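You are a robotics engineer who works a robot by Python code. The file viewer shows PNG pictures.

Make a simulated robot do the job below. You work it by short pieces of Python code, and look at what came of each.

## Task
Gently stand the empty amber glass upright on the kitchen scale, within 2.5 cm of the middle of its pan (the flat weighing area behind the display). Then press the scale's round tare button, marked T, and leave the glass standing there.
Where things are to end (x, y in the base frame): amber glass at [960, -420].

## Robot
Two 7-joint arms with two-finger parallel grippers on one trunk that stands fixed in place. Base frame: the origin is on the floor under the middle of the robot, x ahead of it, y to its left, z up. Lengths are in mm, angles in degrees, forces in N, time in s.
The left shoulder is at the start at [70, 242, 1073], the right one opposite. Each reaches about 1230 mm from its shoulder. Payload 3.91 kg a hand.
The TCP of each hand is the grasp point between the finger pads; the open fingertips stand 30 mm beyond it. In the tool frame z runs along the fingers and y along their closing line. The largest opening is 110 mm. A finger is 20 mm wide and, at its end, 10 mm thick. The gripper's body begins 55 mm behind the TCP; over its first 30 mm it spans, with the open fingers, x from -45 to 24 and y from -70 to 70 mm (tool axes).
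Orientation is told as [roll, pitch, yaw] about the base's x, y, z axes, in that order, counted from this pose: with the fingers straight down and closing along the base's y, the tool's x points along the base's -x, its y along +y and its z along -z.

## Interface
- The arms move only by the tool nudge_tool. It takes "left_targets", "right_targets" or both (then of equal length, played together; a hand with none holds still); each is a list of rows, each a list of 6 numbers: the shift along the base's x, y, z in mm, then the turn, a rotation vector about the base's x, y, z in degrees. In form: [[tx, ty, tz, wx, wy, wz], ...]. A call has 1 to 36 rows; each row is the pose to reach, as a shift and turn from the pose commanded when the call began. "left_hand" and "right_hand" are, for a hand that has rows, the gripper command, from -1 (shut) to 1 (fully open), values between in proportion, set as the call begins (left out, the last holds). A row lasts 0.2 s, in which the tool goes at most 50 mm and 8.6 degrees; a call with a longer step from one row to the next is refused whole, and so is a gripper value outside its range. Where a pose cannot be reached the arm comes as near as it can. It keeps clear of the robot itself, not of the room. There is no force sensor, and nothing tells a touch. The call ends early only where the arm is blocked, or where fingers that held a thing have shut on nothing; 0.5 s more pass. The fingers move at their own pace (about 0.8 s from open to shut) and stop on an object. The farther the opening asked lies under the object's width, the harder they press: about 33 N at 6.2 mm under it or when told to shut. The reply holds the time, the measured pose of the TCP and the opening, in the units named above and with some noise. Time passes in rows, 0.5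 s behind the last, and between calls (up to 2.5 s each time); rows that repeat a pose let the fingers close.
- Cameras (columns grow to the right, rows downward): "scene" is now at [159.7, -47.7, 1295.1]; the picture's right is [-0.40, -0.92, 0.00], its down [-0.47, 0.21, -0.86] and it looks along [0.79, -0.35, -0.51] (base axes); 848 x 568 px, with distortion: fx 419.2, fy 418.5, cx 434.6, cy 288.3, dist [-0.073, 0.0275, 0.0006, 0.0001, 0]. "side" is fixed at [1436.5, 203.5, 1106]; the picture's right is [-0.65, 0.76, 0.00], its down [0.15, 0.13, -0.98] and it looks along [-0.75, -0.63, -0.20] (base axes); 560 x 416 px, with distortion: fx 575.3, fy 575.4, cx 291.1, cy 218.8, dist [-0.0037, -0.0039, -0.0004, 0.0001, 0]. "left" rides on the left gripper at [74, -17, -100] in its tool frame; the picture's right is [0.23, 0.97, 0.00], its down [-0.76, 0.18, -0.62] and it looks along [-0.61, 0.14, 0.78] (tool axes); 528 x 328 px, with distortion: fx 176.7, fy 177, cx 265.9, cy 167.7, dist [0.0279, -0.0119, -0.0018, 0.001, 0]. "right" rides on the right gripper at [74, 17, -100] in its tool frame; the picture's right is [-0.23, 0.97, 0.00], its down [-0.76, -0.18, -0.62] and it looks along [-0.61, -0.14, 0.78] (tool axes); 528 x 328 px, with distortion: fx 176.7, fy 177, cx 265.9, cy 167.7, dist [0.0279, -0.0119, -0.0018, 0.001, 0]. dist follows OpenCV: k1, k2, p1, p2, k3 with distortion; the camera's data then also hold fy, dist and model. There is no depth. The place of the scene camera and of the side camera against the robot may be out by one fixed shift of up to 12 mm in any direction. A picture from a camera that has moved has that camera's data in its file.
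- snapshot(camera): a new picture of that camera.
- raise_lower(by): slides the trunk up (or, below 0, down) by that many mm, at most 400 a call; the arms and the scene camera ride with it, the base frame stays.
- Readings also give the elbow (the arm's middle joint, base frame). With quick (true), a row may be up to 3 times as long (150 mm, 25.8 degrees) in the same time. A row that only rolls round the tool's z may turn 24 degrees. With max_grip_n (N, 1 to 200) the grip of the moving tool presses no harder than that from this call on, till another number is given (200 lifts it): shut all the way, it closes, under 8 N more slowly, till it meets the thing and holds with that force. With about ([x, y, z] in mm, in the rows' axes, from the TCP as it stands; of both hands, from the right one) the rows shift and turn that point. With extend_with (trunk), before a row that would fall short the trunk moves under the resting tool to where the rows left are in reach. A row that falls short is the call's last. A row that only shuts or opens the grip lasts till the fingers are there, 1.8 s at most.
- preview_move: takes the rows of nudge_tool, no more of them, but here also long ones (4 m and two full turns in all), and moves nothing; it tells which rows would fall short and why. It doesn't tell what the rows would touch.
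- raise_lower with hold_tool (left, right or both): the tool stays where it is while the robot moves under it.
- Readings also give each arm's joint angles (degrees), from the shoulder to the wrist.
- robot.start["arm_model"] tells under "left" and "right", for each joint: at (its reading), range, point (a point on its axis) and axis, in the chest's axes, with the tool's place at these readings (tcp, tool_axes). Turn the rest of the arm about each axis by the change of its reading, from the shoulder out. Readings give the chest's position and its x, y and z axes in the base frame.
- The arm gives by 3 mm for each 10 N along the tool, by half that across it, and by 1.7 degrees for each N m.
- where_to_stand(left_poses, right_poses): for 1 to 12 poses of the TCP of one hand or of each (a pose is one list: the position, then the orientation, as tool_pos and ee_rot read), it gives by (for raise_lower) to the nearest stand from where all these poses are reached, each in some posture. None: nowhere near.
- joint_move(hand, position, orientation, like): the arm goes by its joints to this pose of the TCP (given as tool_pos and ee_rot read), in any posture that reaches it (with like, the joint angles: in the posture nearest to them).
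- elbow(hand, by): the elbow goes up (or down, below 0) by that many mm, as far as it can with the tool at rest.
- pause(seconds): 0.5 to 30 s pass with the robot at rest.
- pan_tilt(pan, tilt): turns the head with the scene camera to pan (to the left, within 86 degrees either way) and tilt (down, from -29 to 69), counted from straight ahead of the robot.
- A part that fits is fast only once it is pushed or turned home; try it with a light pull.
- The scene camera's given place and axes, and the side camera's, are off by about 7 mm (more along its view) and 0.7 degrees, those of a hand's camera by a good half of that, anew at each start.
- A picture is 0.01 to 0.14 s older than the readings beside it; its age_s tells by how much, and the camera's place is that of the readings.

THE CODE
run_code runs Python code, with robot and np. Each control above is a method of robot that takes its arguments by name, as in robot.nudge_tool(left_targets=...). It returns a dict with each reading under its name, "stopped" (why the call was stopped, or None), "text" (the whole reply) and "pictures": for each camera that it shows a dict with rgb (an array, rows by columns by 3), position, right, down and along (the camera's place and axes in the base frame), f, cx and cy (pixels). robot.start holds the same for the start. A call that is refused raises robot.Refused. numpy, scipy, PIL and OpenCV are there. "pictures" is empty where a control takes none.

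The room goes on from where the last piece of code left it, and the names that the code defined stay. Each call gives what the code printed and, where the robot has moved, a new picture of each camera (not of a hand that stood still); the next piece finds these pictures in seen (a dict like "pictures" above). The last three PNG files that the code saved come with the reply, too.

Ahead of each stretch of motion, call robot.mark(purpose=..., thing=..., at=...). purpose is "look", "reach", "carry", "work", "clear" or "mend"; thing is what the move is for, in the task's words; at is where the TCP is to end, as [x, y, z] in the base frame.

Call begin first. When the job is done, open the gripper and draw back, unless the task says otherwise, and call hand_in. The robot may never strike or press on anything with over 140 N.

Request:
begin()

```text
The code runs in /workdir/runs/start0.
t: 0.0
left_tool_pos: [898.7, -12.6, 1039.3]
left_ee_rot: [0.1, 0.0, 0.0]
left_finger_gap: 109.9
left_joint angles: [93.7, 18.3, -77.3, 74.9, -90.5, 104.0, -123.1]
left_elbow: [590.2, 378.5, 1117.1]
right_tool_pos: [527.8, -453.3, 1086.3]
right_ee_rot: [0.0, 0.0, 0.0]
right_finger_gap: 110.1
right_joint angles: [-1.2, 111.6, 16.3, 126.5, -64.4, 88.3, -140.5]
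right_elbow: [108.5, -740.3, 1282.9]
trunk travel left (down, up): [-518.0, 422.0]
chest position: [9.9, -2.8, 1071.3]
chest axes: [[1.0, -0.0002, -0.0086], [0.0002, 1.0, 0.0034], [0.0086, -0.0034, 1.0]]
head pan, tilt: [-23.7, 30.4]
at 0 s; pictures: scene, right, left, side
```

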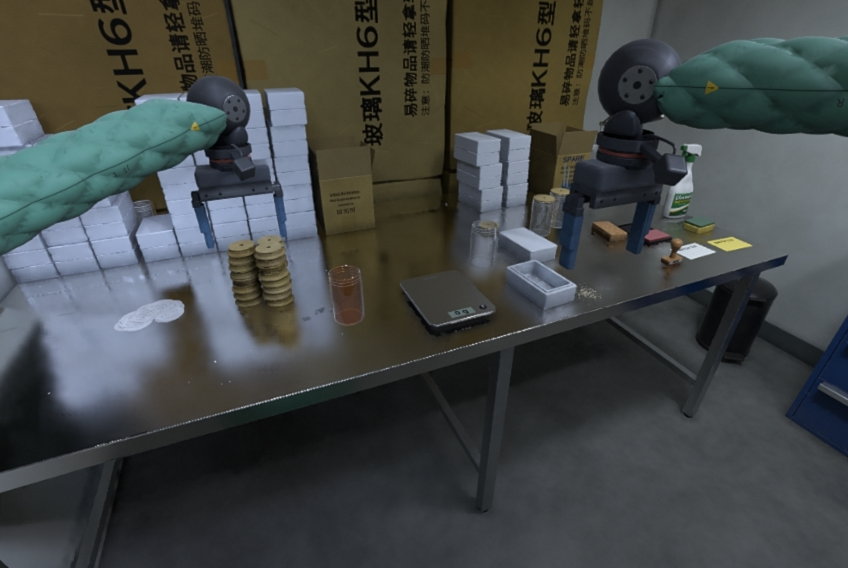

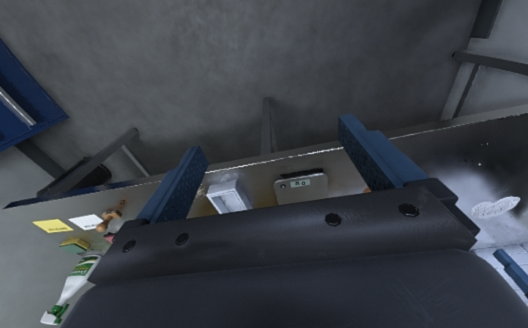

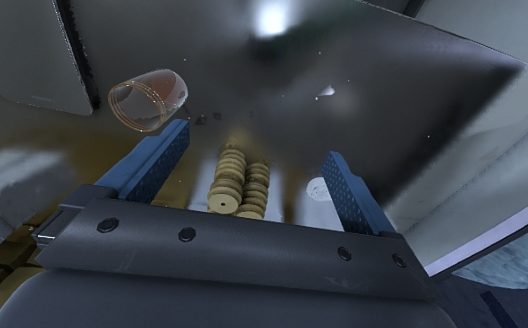

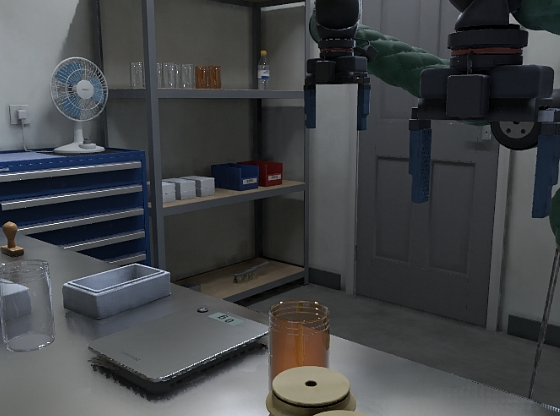

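```python
import cv2, json
from PIL import Image
S=robot.start
print(S.keys())
P=S['pictures']
for k,v in P.items():
    print(k,{a:(b if a!='rgb' else b.shape) for a,b in v.items()})
print(S['arm_model'])
def crop(p,box,s,name):
    im=Image.fromarray(p['rgb']).crop(box)
    im=im.resize((im.width*s,im.height*s),Image.BICUBIC); im.save(name)
crop(P['scene'],(310,240,520,350),6,'a.png')
crop(P['side'],(70,270,370,416),4,'b.png')
crop(P['left'],(0,0,264,164),5,'c.png')
```

```text
dict_keys(['stopped', 'text', 't', 'left_tool_pos', 'left_ee_rot', 'left_finger_gap', 'left_joint angles', 'left_elbow', 'right_tool_pos', 'right_ee_rot', 'right_finger_gap', 'right_joint angles', 'right_elbow', 'trunk travel left (down, up)', 'chest position', 'chest axes', 'head pan, tilt', 'pictures', 'arm_model'])
scene {'position': array([ 159.7,  -47.7, 1295.1]), 'right': array([-4.024e-01, -9.155e-01,  4.000e-04]), 'down': array([-0.4706,  0.2065, -0.8578]), 'along': array([ 0.7852, -0.3453, -0.514 ]), 'f': 419.2, 'cx': 434.6, 'cy': 288.3, 'fy': 418.5, 'dist': array([-0.073 ,  0.0275,  0.0006,  0.0001,  0.    ]), 'model': 'radial', 'age_s': 0.024, 'rgb': (568, 848, 3)}
right {'position': array([ 452.3, -436.4, 1186. ]), 'right': array([2.274e-01, 9.738e-01, 8.000e-04]), 'down': array([ 0.7625, -0.1785,  0.6219]), 'along': array([ 0.6058, -0.1408, -0.7831]), 'f': 176.7, 'cx': 265.9, 'cy': 167.7, 'fy': 177.0, 'dist': array([ 0.0279, -0.0119, -0.0018,  0.001 ,  0.    ]), 'model': 'radial', 'age_s': 0.022, 'rgb': (328, 528, 3)}
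left {'position': array([ 825.6,  -30.4, 1138.4]), 'right': array([-2.259e-01,  9.741e-01,  6.000e-04]), 'down': array([0.762 , 0.1763, 0.6231]), 'along': array([ 0.6069,  0.1412, -0.7821]), 'f': 176.7, 'cx': 265.9, 'cy': 167.7, 'fy': 177.0, 'dist': array([ 0.0279, -0.0119, -0.0018,  0.001 ,  0.    ]), 'model': 'radial', 'age_s': 0.024, 'rgb': (328, 528, 3)}
side {'position': array([1436.5,  203.5, 1106. ]), 'right': array([-0.6468,  0.7626,  0.    ]), 'down': array([ 0.1522,  0.1291, -0.9799]), 'along': array([-0.7473, -0.6338, -0.1995]), 'f': 575.3, 'cx': 291.1, 'cy': 218.8, 'fy': 575.4, 'dist': array([-0.0037, -0.0039, -0.0004,  0.0001,  0.    ]), 'model': 'radial', 'age_s': 0.048, 'rgb': (416, 560, 3)}
{'left': {'at': [93.69, 18.26, -77.26, 74.9, -90.52, 103.97, -123.08], 'range': [[-66.0, 170.0], [-23.0, 147.0], [-147.0, 147.0], [2.0, 144.0], [-164.0, 164.0], [-115.0, 115.0], [-172.0, 172.0]], 'point': [[60.7, 159.5, 0.7], [60.7, 246.1, 0.4], [214.4, 297.0, 11.5], [583.7, 381.3, 46.4], [698.7, 271.8, 87.2], [877.1, -3.8, 173.6], [878.0, -4.1, 118.6]], 'axis': [[0.0, -1.0, 0.0034], [-0.073, 0.0034, 0.9973], [-0.9471, -0.3135, -0.0682], [0.1401, -0.2126, -0.967], [-0.5254, 0.8119, -0.2546], [0.8379, 0.5456, 0.0108], [-0.0165, 0.0056, 0.9998]], 'slides': [False, False, False, False, False, False, False], 'tcp': [880.2, -4.8, -16.4], 'tool_axes': [[-0.9999, 0.0001, -0.0165], [0.0002, 1.0, -0.0056], [0.0165, -0.0056, -0.9998]]}, 'right': {'at': [-1.21, 111.63, 16.26, 126.45, -64.36, 88.26, -140.54], 'range': [[-66.0, 170.0], [-23.0, 147.0], [-147.0, 147.0], [2.0, 144.0], [-164.0, 164.0], [-115.0, 115.0], [-172.0, 172.0]], 'point': [[60.7, -152.2, 1.8], [60.7, -238.9, 2.1], [61.5, -389.5, 62.4], [98.9, -737.1, 212.3], [243.6, -661.0, 225.4], [505.7, -445.4, 218.2], [506.6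, -445.7, 163.2]], 'axis': [[0.0, -1.0, 0.0034], [-0.9999, 0.0001, 0.0124], [0.0046, -0.9283, 0.3717], [-0.2688, 0.3569, 0.8946], [0.772, 0.6352, -0.0214], [-0.6355, 0.7719, -0.0152], [0.0165, -0.0061, -0.9998]], 'slides': [False, False, False, False, False, False, False], 'tcp': [508.9, -446.5, 28.2], 'tool_axes': [[-0.9999, -0.0002, -0.0165], [-0.0001, 1.0, -0.0061], [0.0165, -0.0061, -0.9998]]}}
at 0 s; pictures: a.png, b.png, c.png
```

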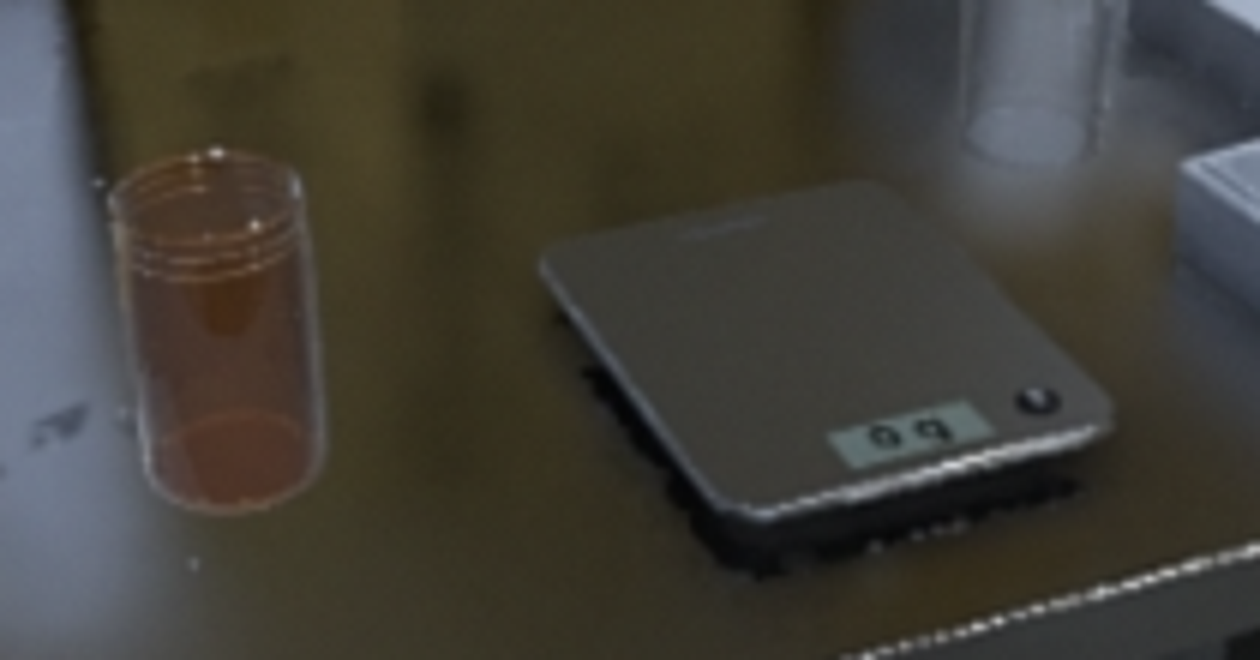

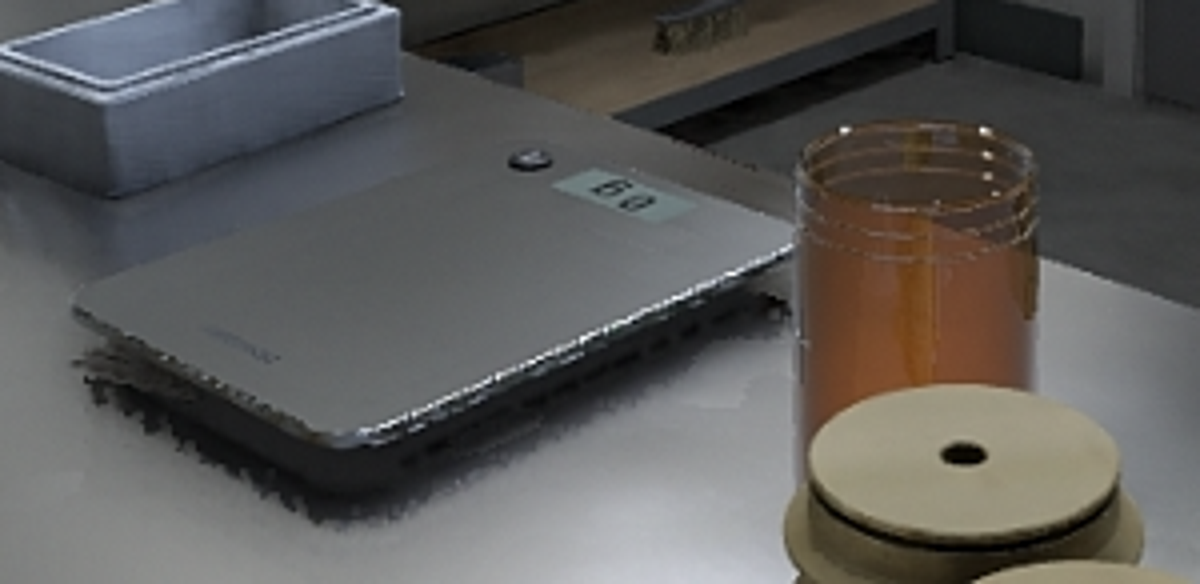

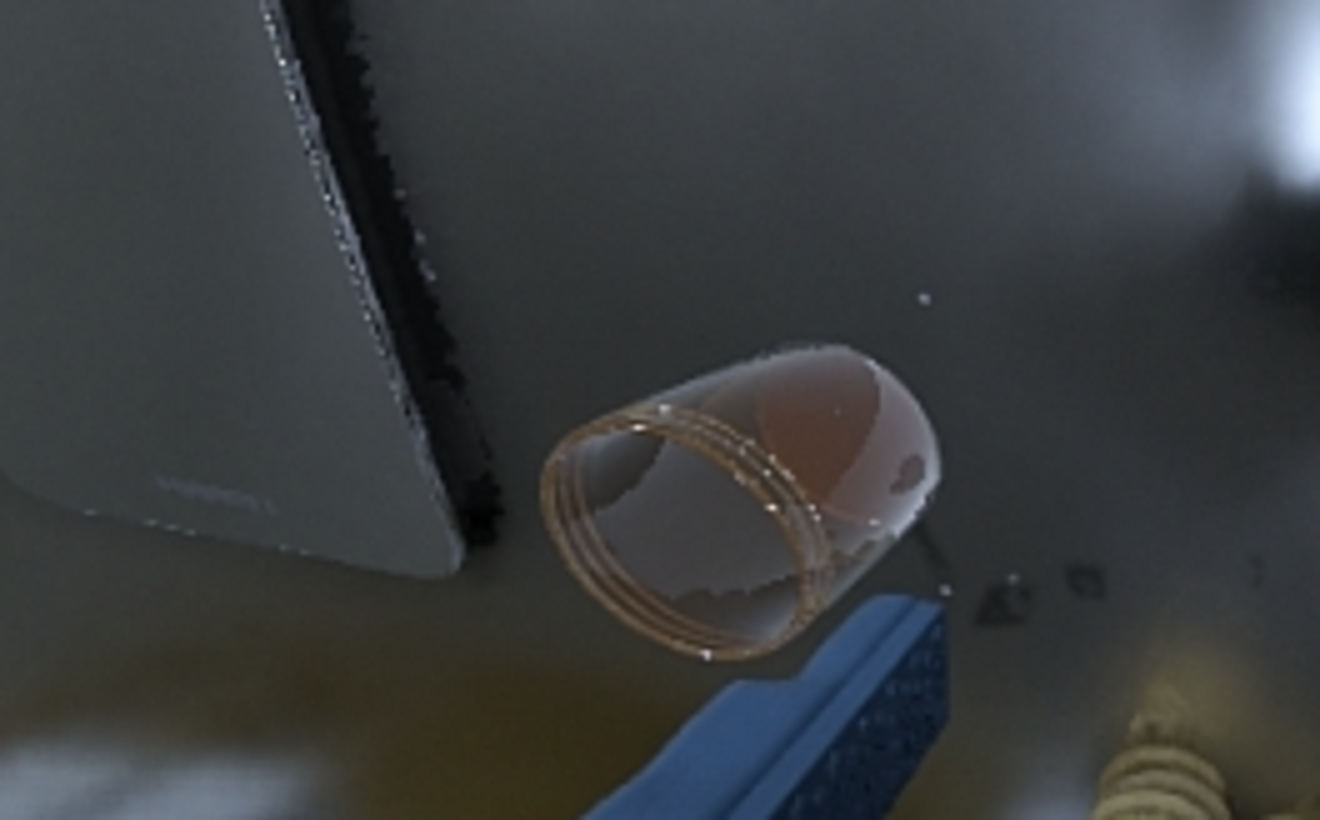

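```python
from scipy.optimize import least_squares
from scipy.spatial.transform import Rotation as Rot
def Kd(p): return np.array([[p['f'],0,p['cx']],[0,p['fy'],p['cy']],[0,0,1.]]), np.array(p['dist'],float)
def Rm(p): return np.array([p['right'],p['down'],p['along']],float)
def ray(p,u,v):
    K,d=Kd(p); x=cv2.undistortPointsIter(np.array([[[u,v]]],float),K,d,None,None,(3,100,1e-10))[0,0]
    r=Rm(p).T@np.array([x[0],x[1],1]); return np.array(p['position'],float), r/np.linalg.norm(r)
def proj(p,X):
    X=np.atleast_2d(np.array(X,float)); K,d=Kd(p)
    c=(X-p['position'])@Rm(p).T
    return cv2.projectPoints(c.reshape(-1,1,3),np.zeros(3),np.zeros(3),K,d)[0].reshape(-1,2)
def onz(p,u,v,z):
    o,r=ray(p,u,v); return o+r*(z-o[2])/r[2]
def tri(obs):
    A=np.zeros((3,3));b=np.zeros(3);rs=[]
    for p,u,v in obs:
        o,r=ray(p,u,v);M=np.eye(3)-np.outer(r,r);A+=M;b+=M@o;rs.append((o,M))
    X=np.linalg.solve(A,b); return X.round(1),[round(float(np.linalg.norm(M@(X-o))),1) for o,M in rs]
def cp(box,s,x,y): return (box[0]+(x+.5)/s-.5, box[1]+(y+.5)/s-.5)
A=lambda x,y:(P['scene'],*cp((310,240),6,x,y))
B=lambda x,y:(P['side'],*cp((70,270),4,x,y))
C=lambda x,y:(P['left'],*cp((0,0),5,x,y))
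print('button',tri([A(1038,400),B(530,158)]))
print('disp',tri([A(910,435),B(626,196)]))
print('rim',tri([A(206,197),B(917,166)]),tri([A(206,197),B(917,166),C(678,541)]),tri([A(206,197),C(678,541)]))
print('logo',tri([A(724,228),B(242,345),C(215,497)]))
print('corner far left',tri([A(543,256),B(342,440),C(456,572)]))
print('base',tri([A(234,462),C(848,440)]))
crop(P['right'],(190,140,400,230),6,'a.png')
crop(P['scene'],(180,170,620,380),3,'b.png')
```

```text
button (array([ 852.6, -476. ,  770.7]), [6.7, 6.7])
disp (array([ 852. , -420.7,  769. ]), [5.9, 5.9])
rim (array([ 955.3, -188.7,  868.8]), [4.7, 4.7]) (array([ 958.9, -191.1,  871.4]), [9.0, 1.6, 8.7]) (array([ 963.8, -193.5,  866.3]), [8.5, 8.5])
logo (array([1030.5, -423.1,  773. ]), [12.6, 0.9, 12.3])
corner far left (array([1046.2, -346.7,  768.6]), [12.9, 2.2, 11.1])
base (array([ 966.2, -192.6,  747.8]), [8.4, 8.4])
at 0 s; pictures: a.png, b.png
```

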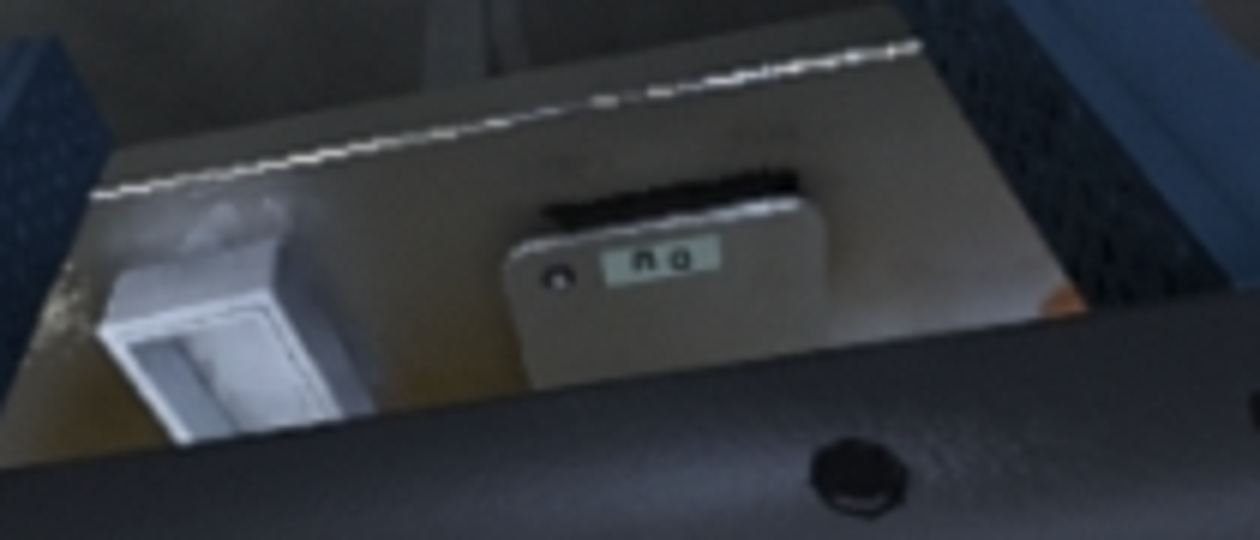

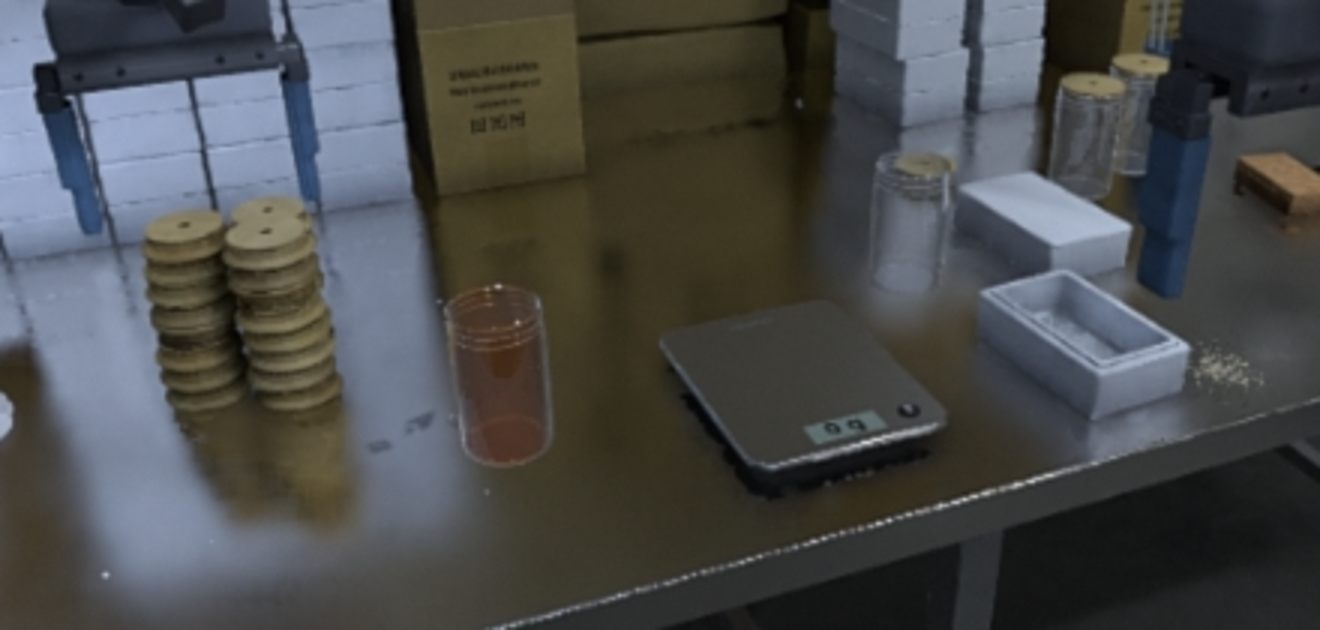

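```python
def snap(cam,n=4):
    ims=[]
    for i in range(n):
        r=robot.snapshot(camera=cam); p=r['pictures'][cam]; ims.append(p['rgb'].astype(float))
    p=dict(p); p['rgb']=np.mean(ims,0).round().astype(np.uint8); return p,r
Q={}
for c in ['scene','side','left','right']:
    Q[c],r=snap(c)
    print(c,Q[c]['position'],Q[c]['along'])
print(r['text'])
def cropg(p,box,s,name=None,g=0.75):
    a=(255*(p['rgb']/255.)**g).astype(np.uint8)
    im=Image.fromarray(a).crop(box)
    im=im.resize((im.width*s,im.height*s),Image.BICUBIC)
    if name: im.save(name)
    return im
cropg(Q['scene'],(180,170,380,330),7,'a.png')
cropg(Q['scene'],(500,170,700,320),7,'b.png')
cropg(Q['side'],(290,50,560,230),5,'c.png')
```

```text
scene [ 159.7  -47.7 1295.1] [ 0.7852 -0.3453 -0.514 ]
side [1436.5  203.5 1106. ] [-0.7473 -0.6338 -0.1995]
left [ 825.6  -30.4 1138.4] [ 0.6069  0.1412 -0.7821]
right [ 452.3 -436.4 1186. ] [ 0.6058 -0.1408 -0.7831]
taken
at 0 s; pictures: a.png, b.png, c.png
```

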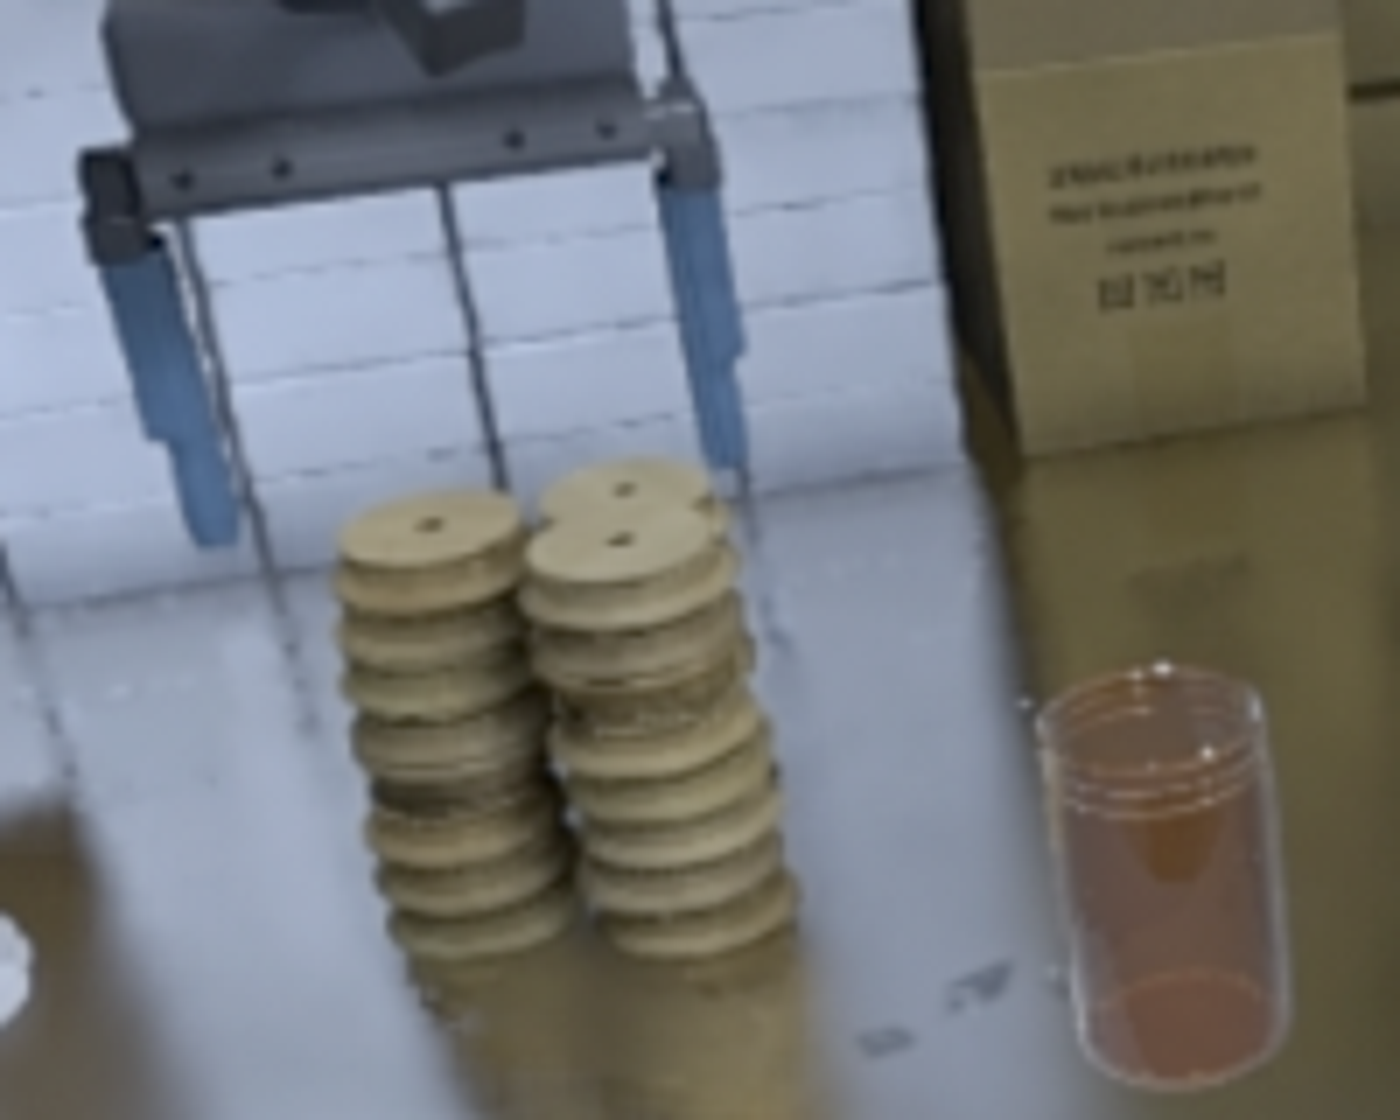

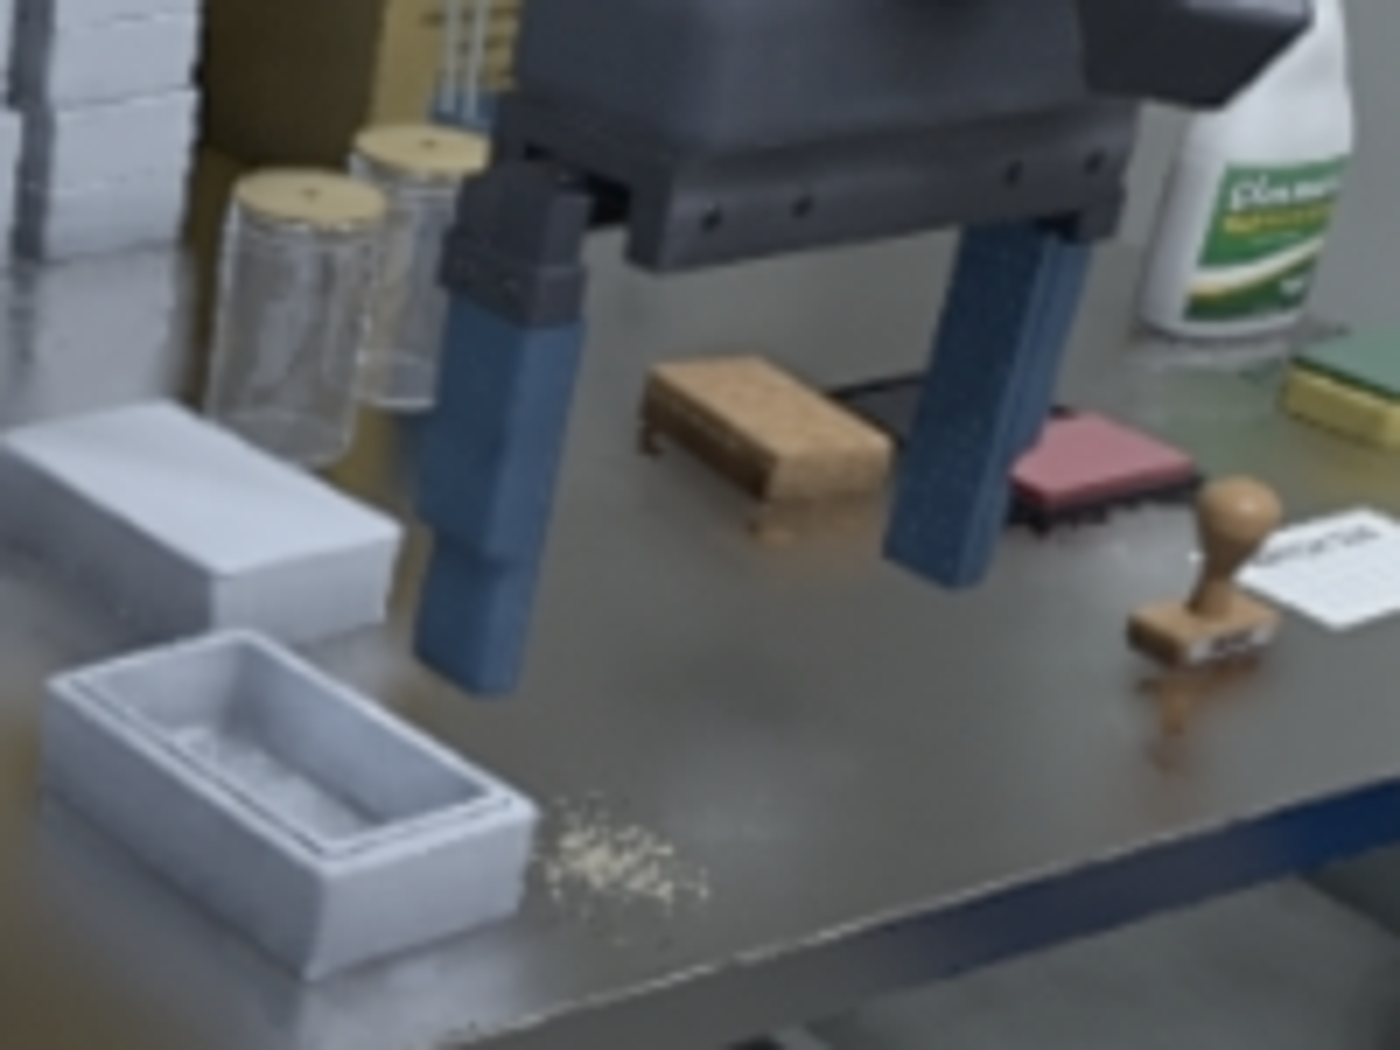

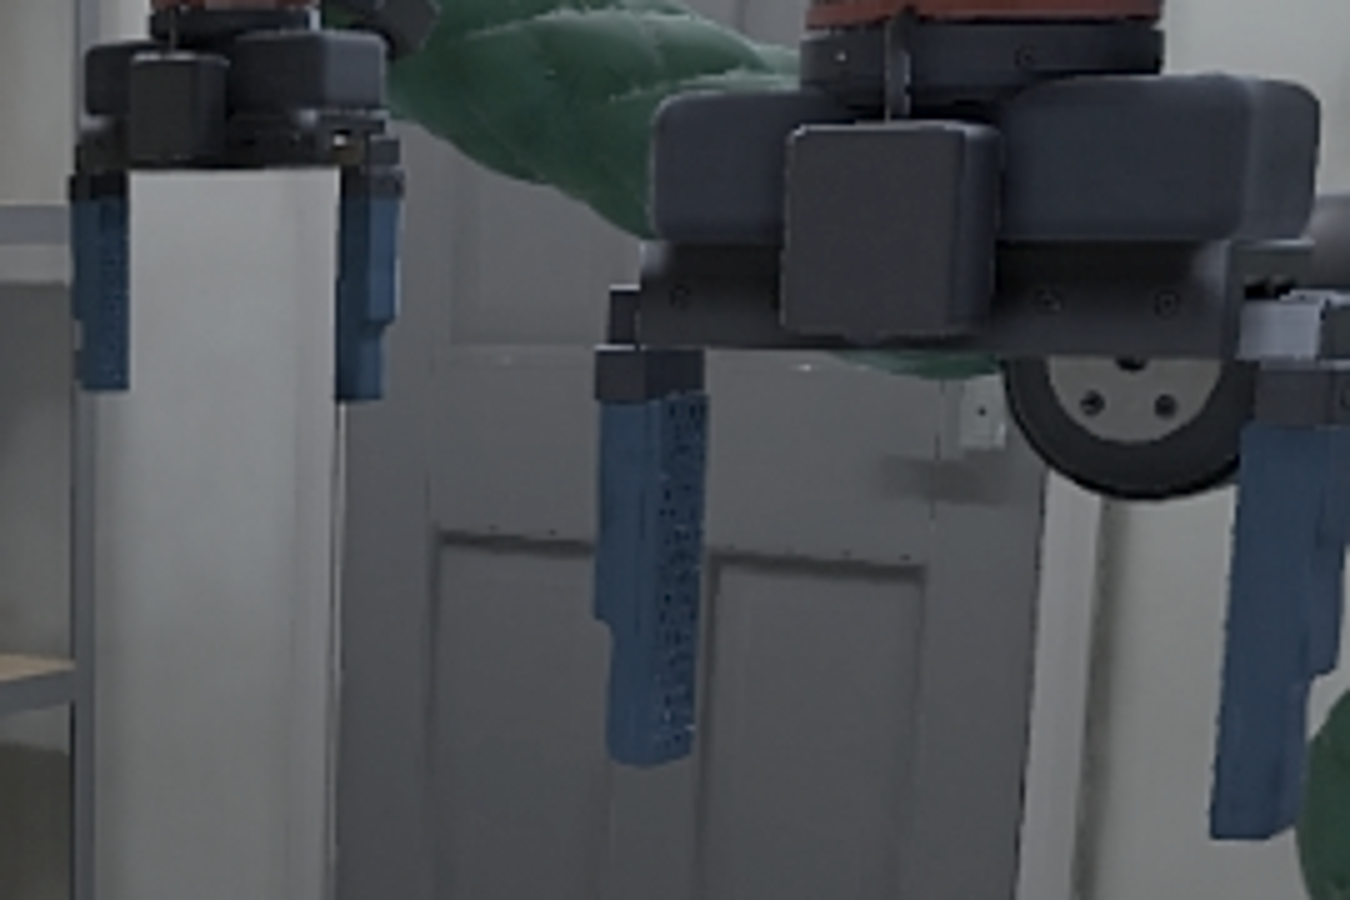

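```python
def overlay(p,box,s,pts,name=None,g=0.75,col=(255,0,0),r=3):
    im=np.array(cropg(p,box,s,None,g))
    for u,v in proj(p,pts):
        cv2.circle(im,(int(round((u+.5-box[0])*s-.5)),int(round((v+.5-box[1])*s-.5))),r,col,-1)
    if name: Image.fromarray(im).save(name)
    return im
L0=np.array(S['left_tool_pos']);R0=np.array(S['right_tool_pos'])
tips=np.array([[x,y,-30] for x in(-10,10) for y in (-65,-55,55,65)])
overlay(Q['left'],(90,40,370,230),5,L0+tips,'a.png')
overlay(Q['right'],(160,90,400,230),6,R0+tips,'b.png')
cropg(Q['side'],(0,210,370,416),4,'c.png')
```

```text
at 0 s; pictures: a.png, b.png, c.png
```

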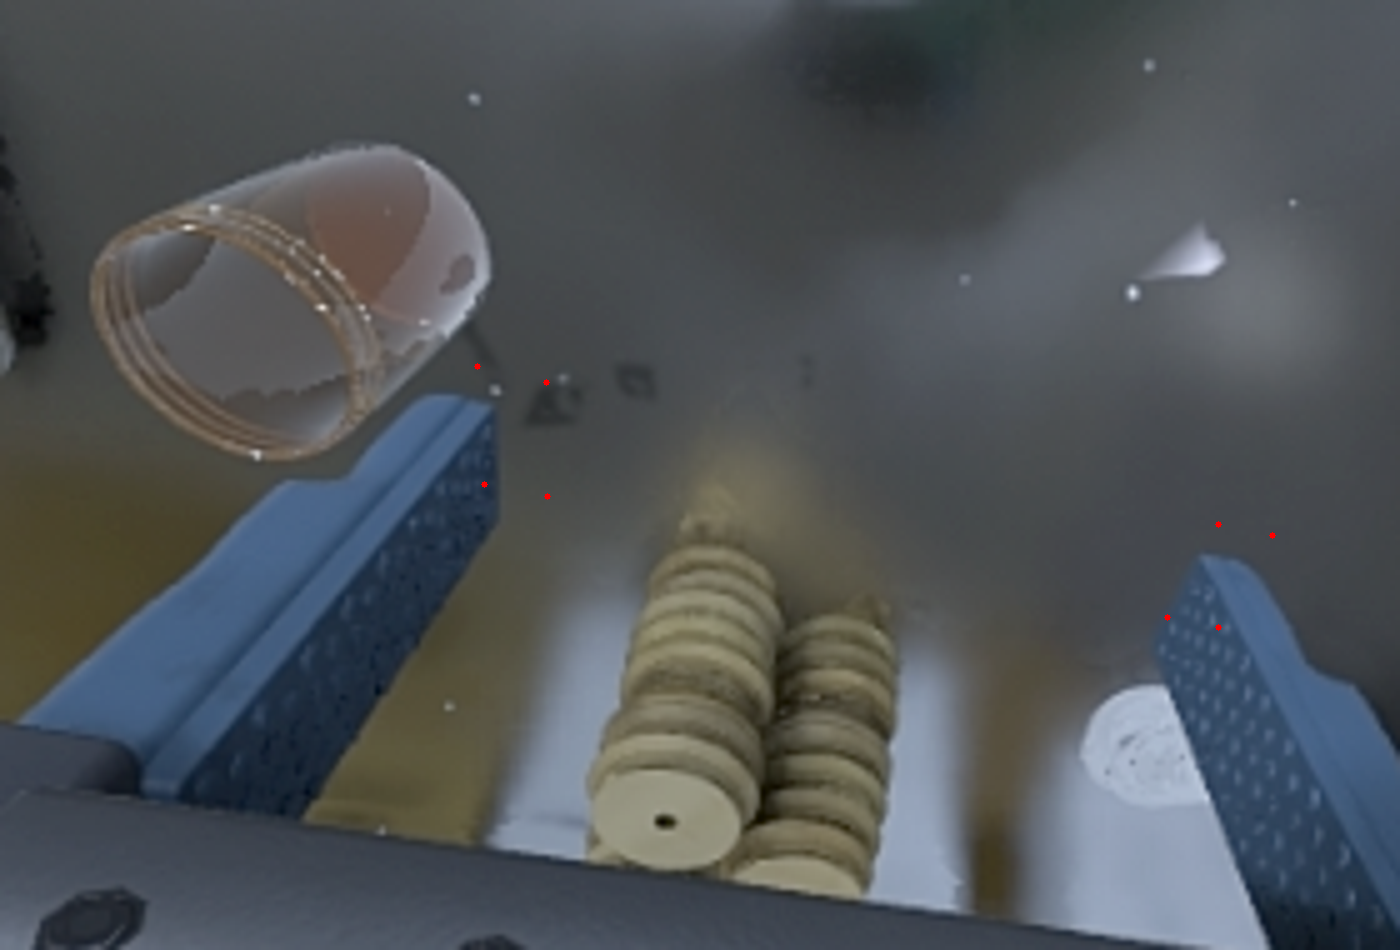

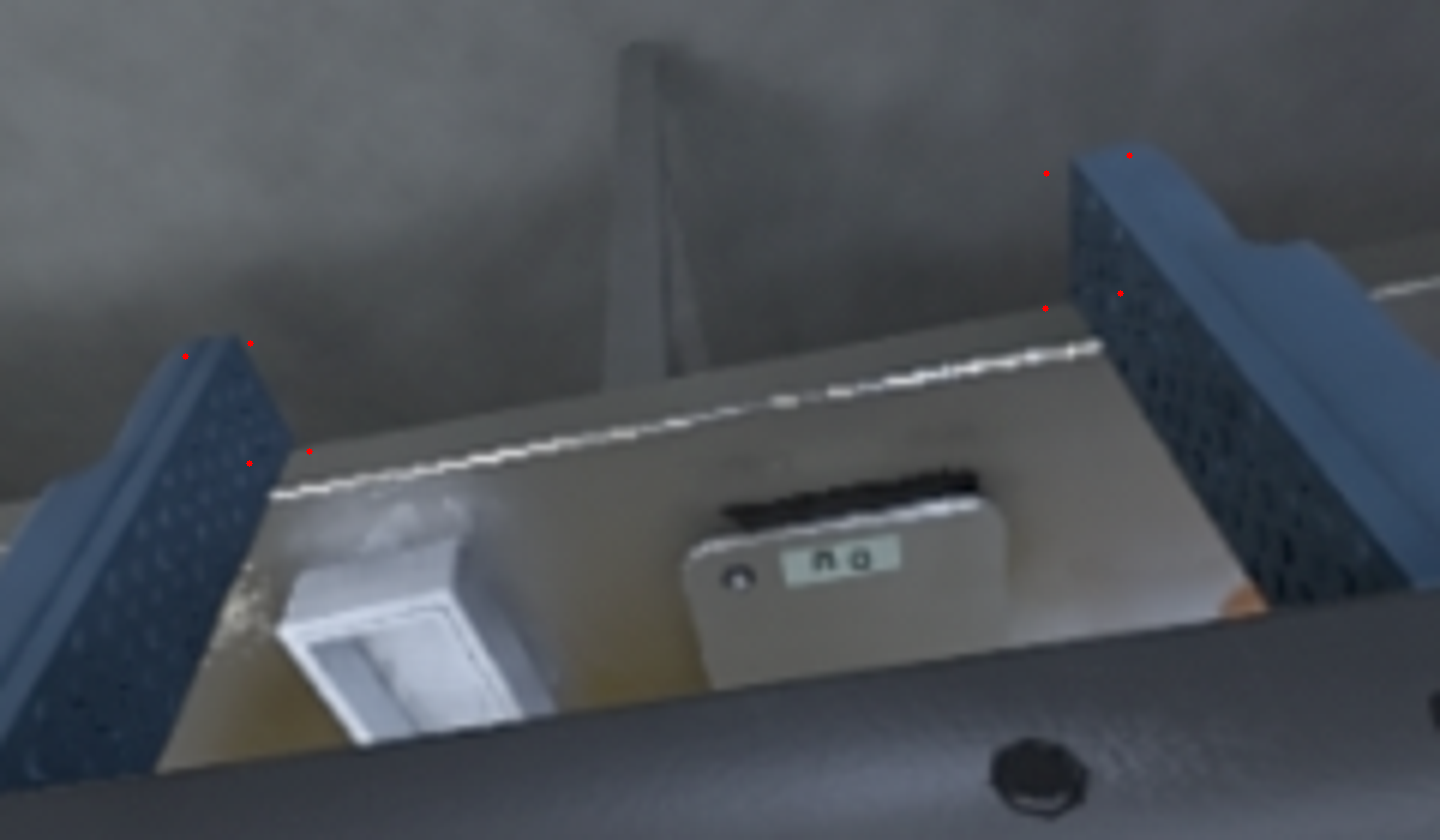

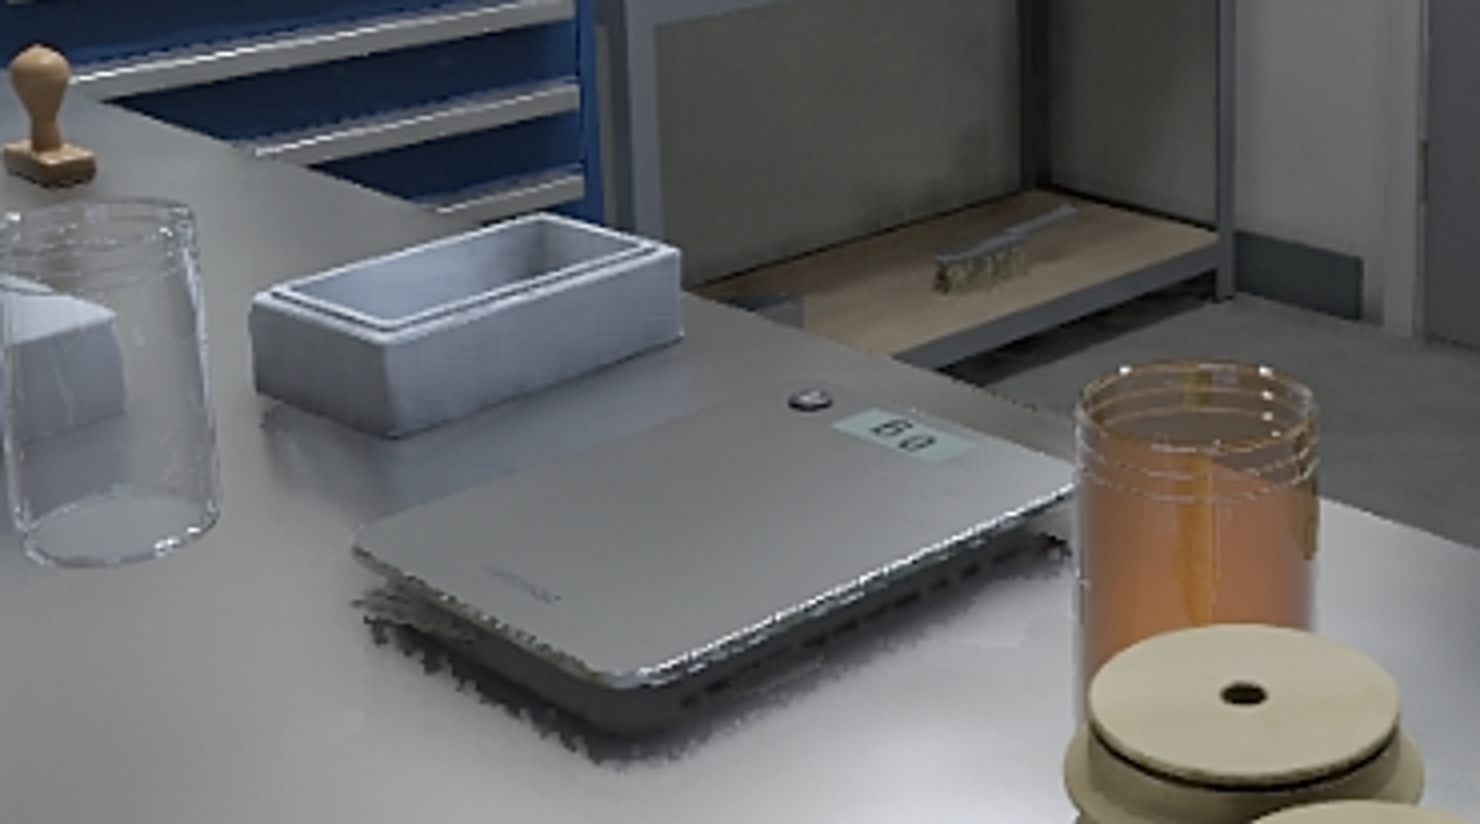

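```python
def corr(p,d):
    # d: shift (camera axes), rot (deg, camera axes)
    q=dict(p); R=Rm(p); U,_,V=np.linalg.svd(R); R=U@V
    q['position']=np.array(p['position'],float)+R.T@d[:3]
    R2=Rot.from_rotvec(np.radians(d[3:6])).as_matrix()@R
    q['right'],q['down'],q['along']=R2; return q
def ob(cam,box,s): return lambda x,y,sg=0.6:(cam,Q[cam],*cp(box,s,x,y),sg)
s1=ob('scene',(180,170),7); s2=ob('scene',(500,170),7); s3=ob('scene',(310,240),6)
d1=ob('side',(290,50),5); d2=ob('side',(0,210),4)
l1=ob('left',(90,40),5); l2=ob('left',(0,0),5); r1=ob('right',(160,90),6)
known=[(L0+[-10,60,-30],s1(215,546)),(L0+[-10,-60,-30],s1(727,467)),
(R0+[-10,60,-30],s2(496,694)),(R0+[-10,-55,-30],s2(952,589)),(R0+[10,-55,-30],s2(884,555)),
(L0+[0,-60,-30],d1(651,760,1)),(L0+[10,55,-30],d1(1212,838,1)),(R0+[0,-60,-30],d1(104,389)),(R0+[0,60,-30],d1(360,399)),
(L0+[-10,-55,-30],l1(495,404)),(L0+[10,-55,-30],l1(498,522)),(L0+[-10,55,-30],l1(1201,555)),(L0+[10,55,-30],l1(1153,650)),
(R0+[-10,-55,-30],r1(238,335)),(R0+[10,-55,-30],r1(296,441)),(R0+[-10,55,-30],r1(1071,160)),(R0+[10,55,-30],r1(1071,297))]
free={
'button':[s3(1038,399),d2(811,398),r1(738,577)],
'dNL':[s3(852,469),d2(980,444),r1(898,534)],
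'dFL':[s3(828,433),d2(938,463),r1(902,570)],
'dFR':[s3(970,401),d2(832,426),r1(786,587)],
'dNR':[s3(996,435),d2(874,408),r1(781,550)],
'logo':[s3(724,228,1),d2(522,585,1),l2(215,497,1)],
'hole':[s1(621,540),d2(1243,693),l1(665,821)],
'boxNL':[s2(324,874),d2(681,251),r1(450,590)],
'boxNLb':[s2(308,981),d2(683,337),r1(460,538,1)],
'boxFL':[s2(47,685),d2(388,343)],
'boxNR':[s2(537,805),r1(277,629)],
'stamp':[s2(1240,514),d2(39,71)],
'spot1':[s1(884,1042),l1(636,381)],
'speck':[s3(194,563),l1(474,98)],
}
cams=['scene','side','left','right']
def solve(known,free,show=True):
    names=list(free)
    X0=np.concatenate([np.zeros(24)]+[tri([(o[1],o[2],o[3]) for o in free[n]])[0] for n in names])
    def res(x,v=False):
        D={c:x[6*i:6*i+6] for i,c in enumerate(cams)}; out=[]
        for c in cams:
            out+=list(D[c]/(np.array([7,7,9,.6,.6,.6]) if c in('scene','side') else np.array([3,3,4,.35,.35,.35])))
        for X,o in known:
            e=proj(corr(o[1],D[o[0]]),X)[0]-o[2:4]; out+=list(e/o[4])
            if v: print('known',o[0],e.round(1))
        for i,n in enumerate(names):
            X=x[24+3*i:27+3*i]; es=[]
            for o in free[n]:
                e=proj(corr(o[1],D[o[0]]),X)[0]-o[2:4]; out+=list(e/o[4]); es.append(e.round(1).tolist())
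            if v: print(n,X.round(1),sd[24+3*i:27+3*i].round(1),es)
        return np.array(out)
    s=least_squares(res,X0,loss='soft_l1',f_scale=2)
    sd=np.sqrt(np.diag(np.linalg.inv(s.jac.T@s.jac)))
    if show: res(s.x,True)
    return {c:s.x[6*i:6*i+6] for i,c in enumerate(cams)},{n:s.x[24+3*i:27+3*i] for i,n in enumerate(names)}
D,PT=solve(known,free)
for c in cams: print(c,D[c].round(2))
QC={c:corr(Q[c],D[c]) for c in cams}
```

```text
known scene [0.  0.1]
known scene [-0.5 -0.2]
known scene [0.4 0.2]
known scene [0.2 0.2]
known scene [-0.8 -0.6]
known side [ 0.5 -0.6]
known side [-0.5  0. ]
known side [0.2 0. ]
known side [-0.2  0.2]
known left [-0.1  0.2]
known left [0.3 0.3]
known left [ 0.3 -0.3]
known left [-0.4 -0.4]
known right [-0.2 -0.7]
known right [0.4 0.7]
known right [ 0.2 -0.4]
known right [-0.6  0.4]
button [ 853.5 -473.9  779.7] [1.7 1.6 1.8] [[0.1, 0.1], [0.0, 0.0], [0.0, 0.3]]
dNL [ 841.9 -389.2  778.4] [1.7 1.3 1.6] [[0.2, -0.2], [0.1, 0.2], [0.0, 0.1]]
dFL [ 865.3 -389.   778.7] [1.8 1.4 1.7] [[-0.4, 0.3], [-0.3, -0.3], [-0.0, -0.4]]
dFR [ 864.8 -449.4  778. ] [1.8 1.5 1.8] [[-0.3, 0.3], [-0.4, -0.4], [0.1, -0.5]]
dNR [ 841.4 -449.4  777.7] [1.7 1.5 1.7] [[0.2, -0.1], [0.2, 0.2], [-0.1, 0.3]]
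logo [1029.1 -416.5  779.1] [2.1 2.5 2.3] [[-0.6, -0.2], [-0.3, -0.1], [0.1, -0.7]]
hole [1111.2  -46.4  899.6] [2.2 1.  1.3] [[0.4, -0.1], [0.2, 0.1], [-0.1, 0.3]]
boxNL [ 807.9 -614.8  802.6] [1.6 1.8 1.9] [[0.1, 0.2], [-0.0, -0.0], [0.1, 0.3]]
boxNLb [ 808.2 -615.5  761. ] [1.8 2.  2. ] [[0.1, -0.2], [0.1, 0.1], [-0.0, -0.2]]
boxFL [ 962.3 -604.3  802. ] [2.  2.4 2.2] [[0.0, -0.1], [0.0, 0.1]]
boxNR [ 813.7 -709.8  804.5] [7.1 6.5 6.4] [[0.2, 0.2], [0.2, 0.3]]
stamp [  868.5 -1124.8   821.6] [2.3 4.7 3.2] [[0.0, -0.1], [0.0, 0.1]]
spot1 [995.4 -93.6 759.4] [3.  1.3 3.2] [[0.2, -0.1], [0.2, -0.0]]
speck [ 903.6 -155.7  760.9] [1.9 1.3 2.4] [[-0.1, 0.0], [-0.1, 0.0]]
scene [-4.62 -4.65 -8.44 -0.52 -0.27  0.22]
side [ 5.93 -7.45  3.47  0.31  0.16  0.09]
left [ 4.42 -5.09  6.79 -0.17 -0.2   0.1 ]
right [-1.11 -0.12  6.18  0.24 -0.23  0.32]
at 0 s; pictures: none, as the robot has not moved
```

```python
def circ(c,r,z,n=40):
    a=np.linspace(0,2*np.pi,n,endpoint=False); return np.c_[c[0]+r*np.cos(a),c[1]+r*np.sin(a),np.full(n,z)]
rim=[s1(1038,728),s1(1070,690),s1(1162,664),s1(1235,675),s1(1261,705),s1(1207,753),s1(1150,768),s1(1080,768),
d2(1077,408),d2(1125,370),d2(1195,361),d2(1266,370),d2(1316,405),d2(1275,440),d2(1195,451),d2(1120,440),
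l1(91,295),l1(130,232),l1(190,225),l1(290,275),l1(350,360),l1(345,428),l1(280,461),l1(170,415),l1(115,355)]
def f(x):
    out=[]
    for o in rim:
        uv=proj(QC[o[0]],circ(x[:2],x[2],x[3],1500)); out.append(np.min(np.linalg.norm(uv-o[2:4],axis=1)))
    return out
s=least_squares(f,[960,-190,36,875],diff_step=1e-4); print(s.x,np.round(s.fun,1)); G=s.x
pts=np.r_[circ(G,G[2],G[3]),circ(G,G[2],760)]
for n,o in dict(FL=s3(533,250),FR=s3(872,174),NR=s3(1130,424),NL=s3(738,523)).items(): print(n,onz(QC['scene'],o[2],o[3],778.5).round(1))
pts=np.r_[pts,circ([960,-420],G[2],778.5)]
overlay(QC['scene'],(310,240,520,350),6,pts,'a.png',r=2)
overlay(QC['side'],(70,270,370,416),4,pts,'b.png',r=2)
overlay(QC['left'],(0,0,264,164),5,pts,'c.png',r=2)
```

```text
[ 958.50556148 -184.86719971   33.55222716  879.35574856] [0.2 0.4 0.1 0.4 0.4 0.2 0.1 0.8 0.1 0.4 0.6 0.4 0.1 0.1 0.3 0.2 0.2 0.4
 0.1 0.1 0.1 0.1 0.4 0.6 0.6]
FL [1042.7 -335.7  778.5]
FR [1048.3 -498.7  778.5]
NR [ 826.4 -498.5  778.5]
NL [ 826.6 -336.2  778.5]
at 0 s; pictures: a.png, b.png, c.png
```

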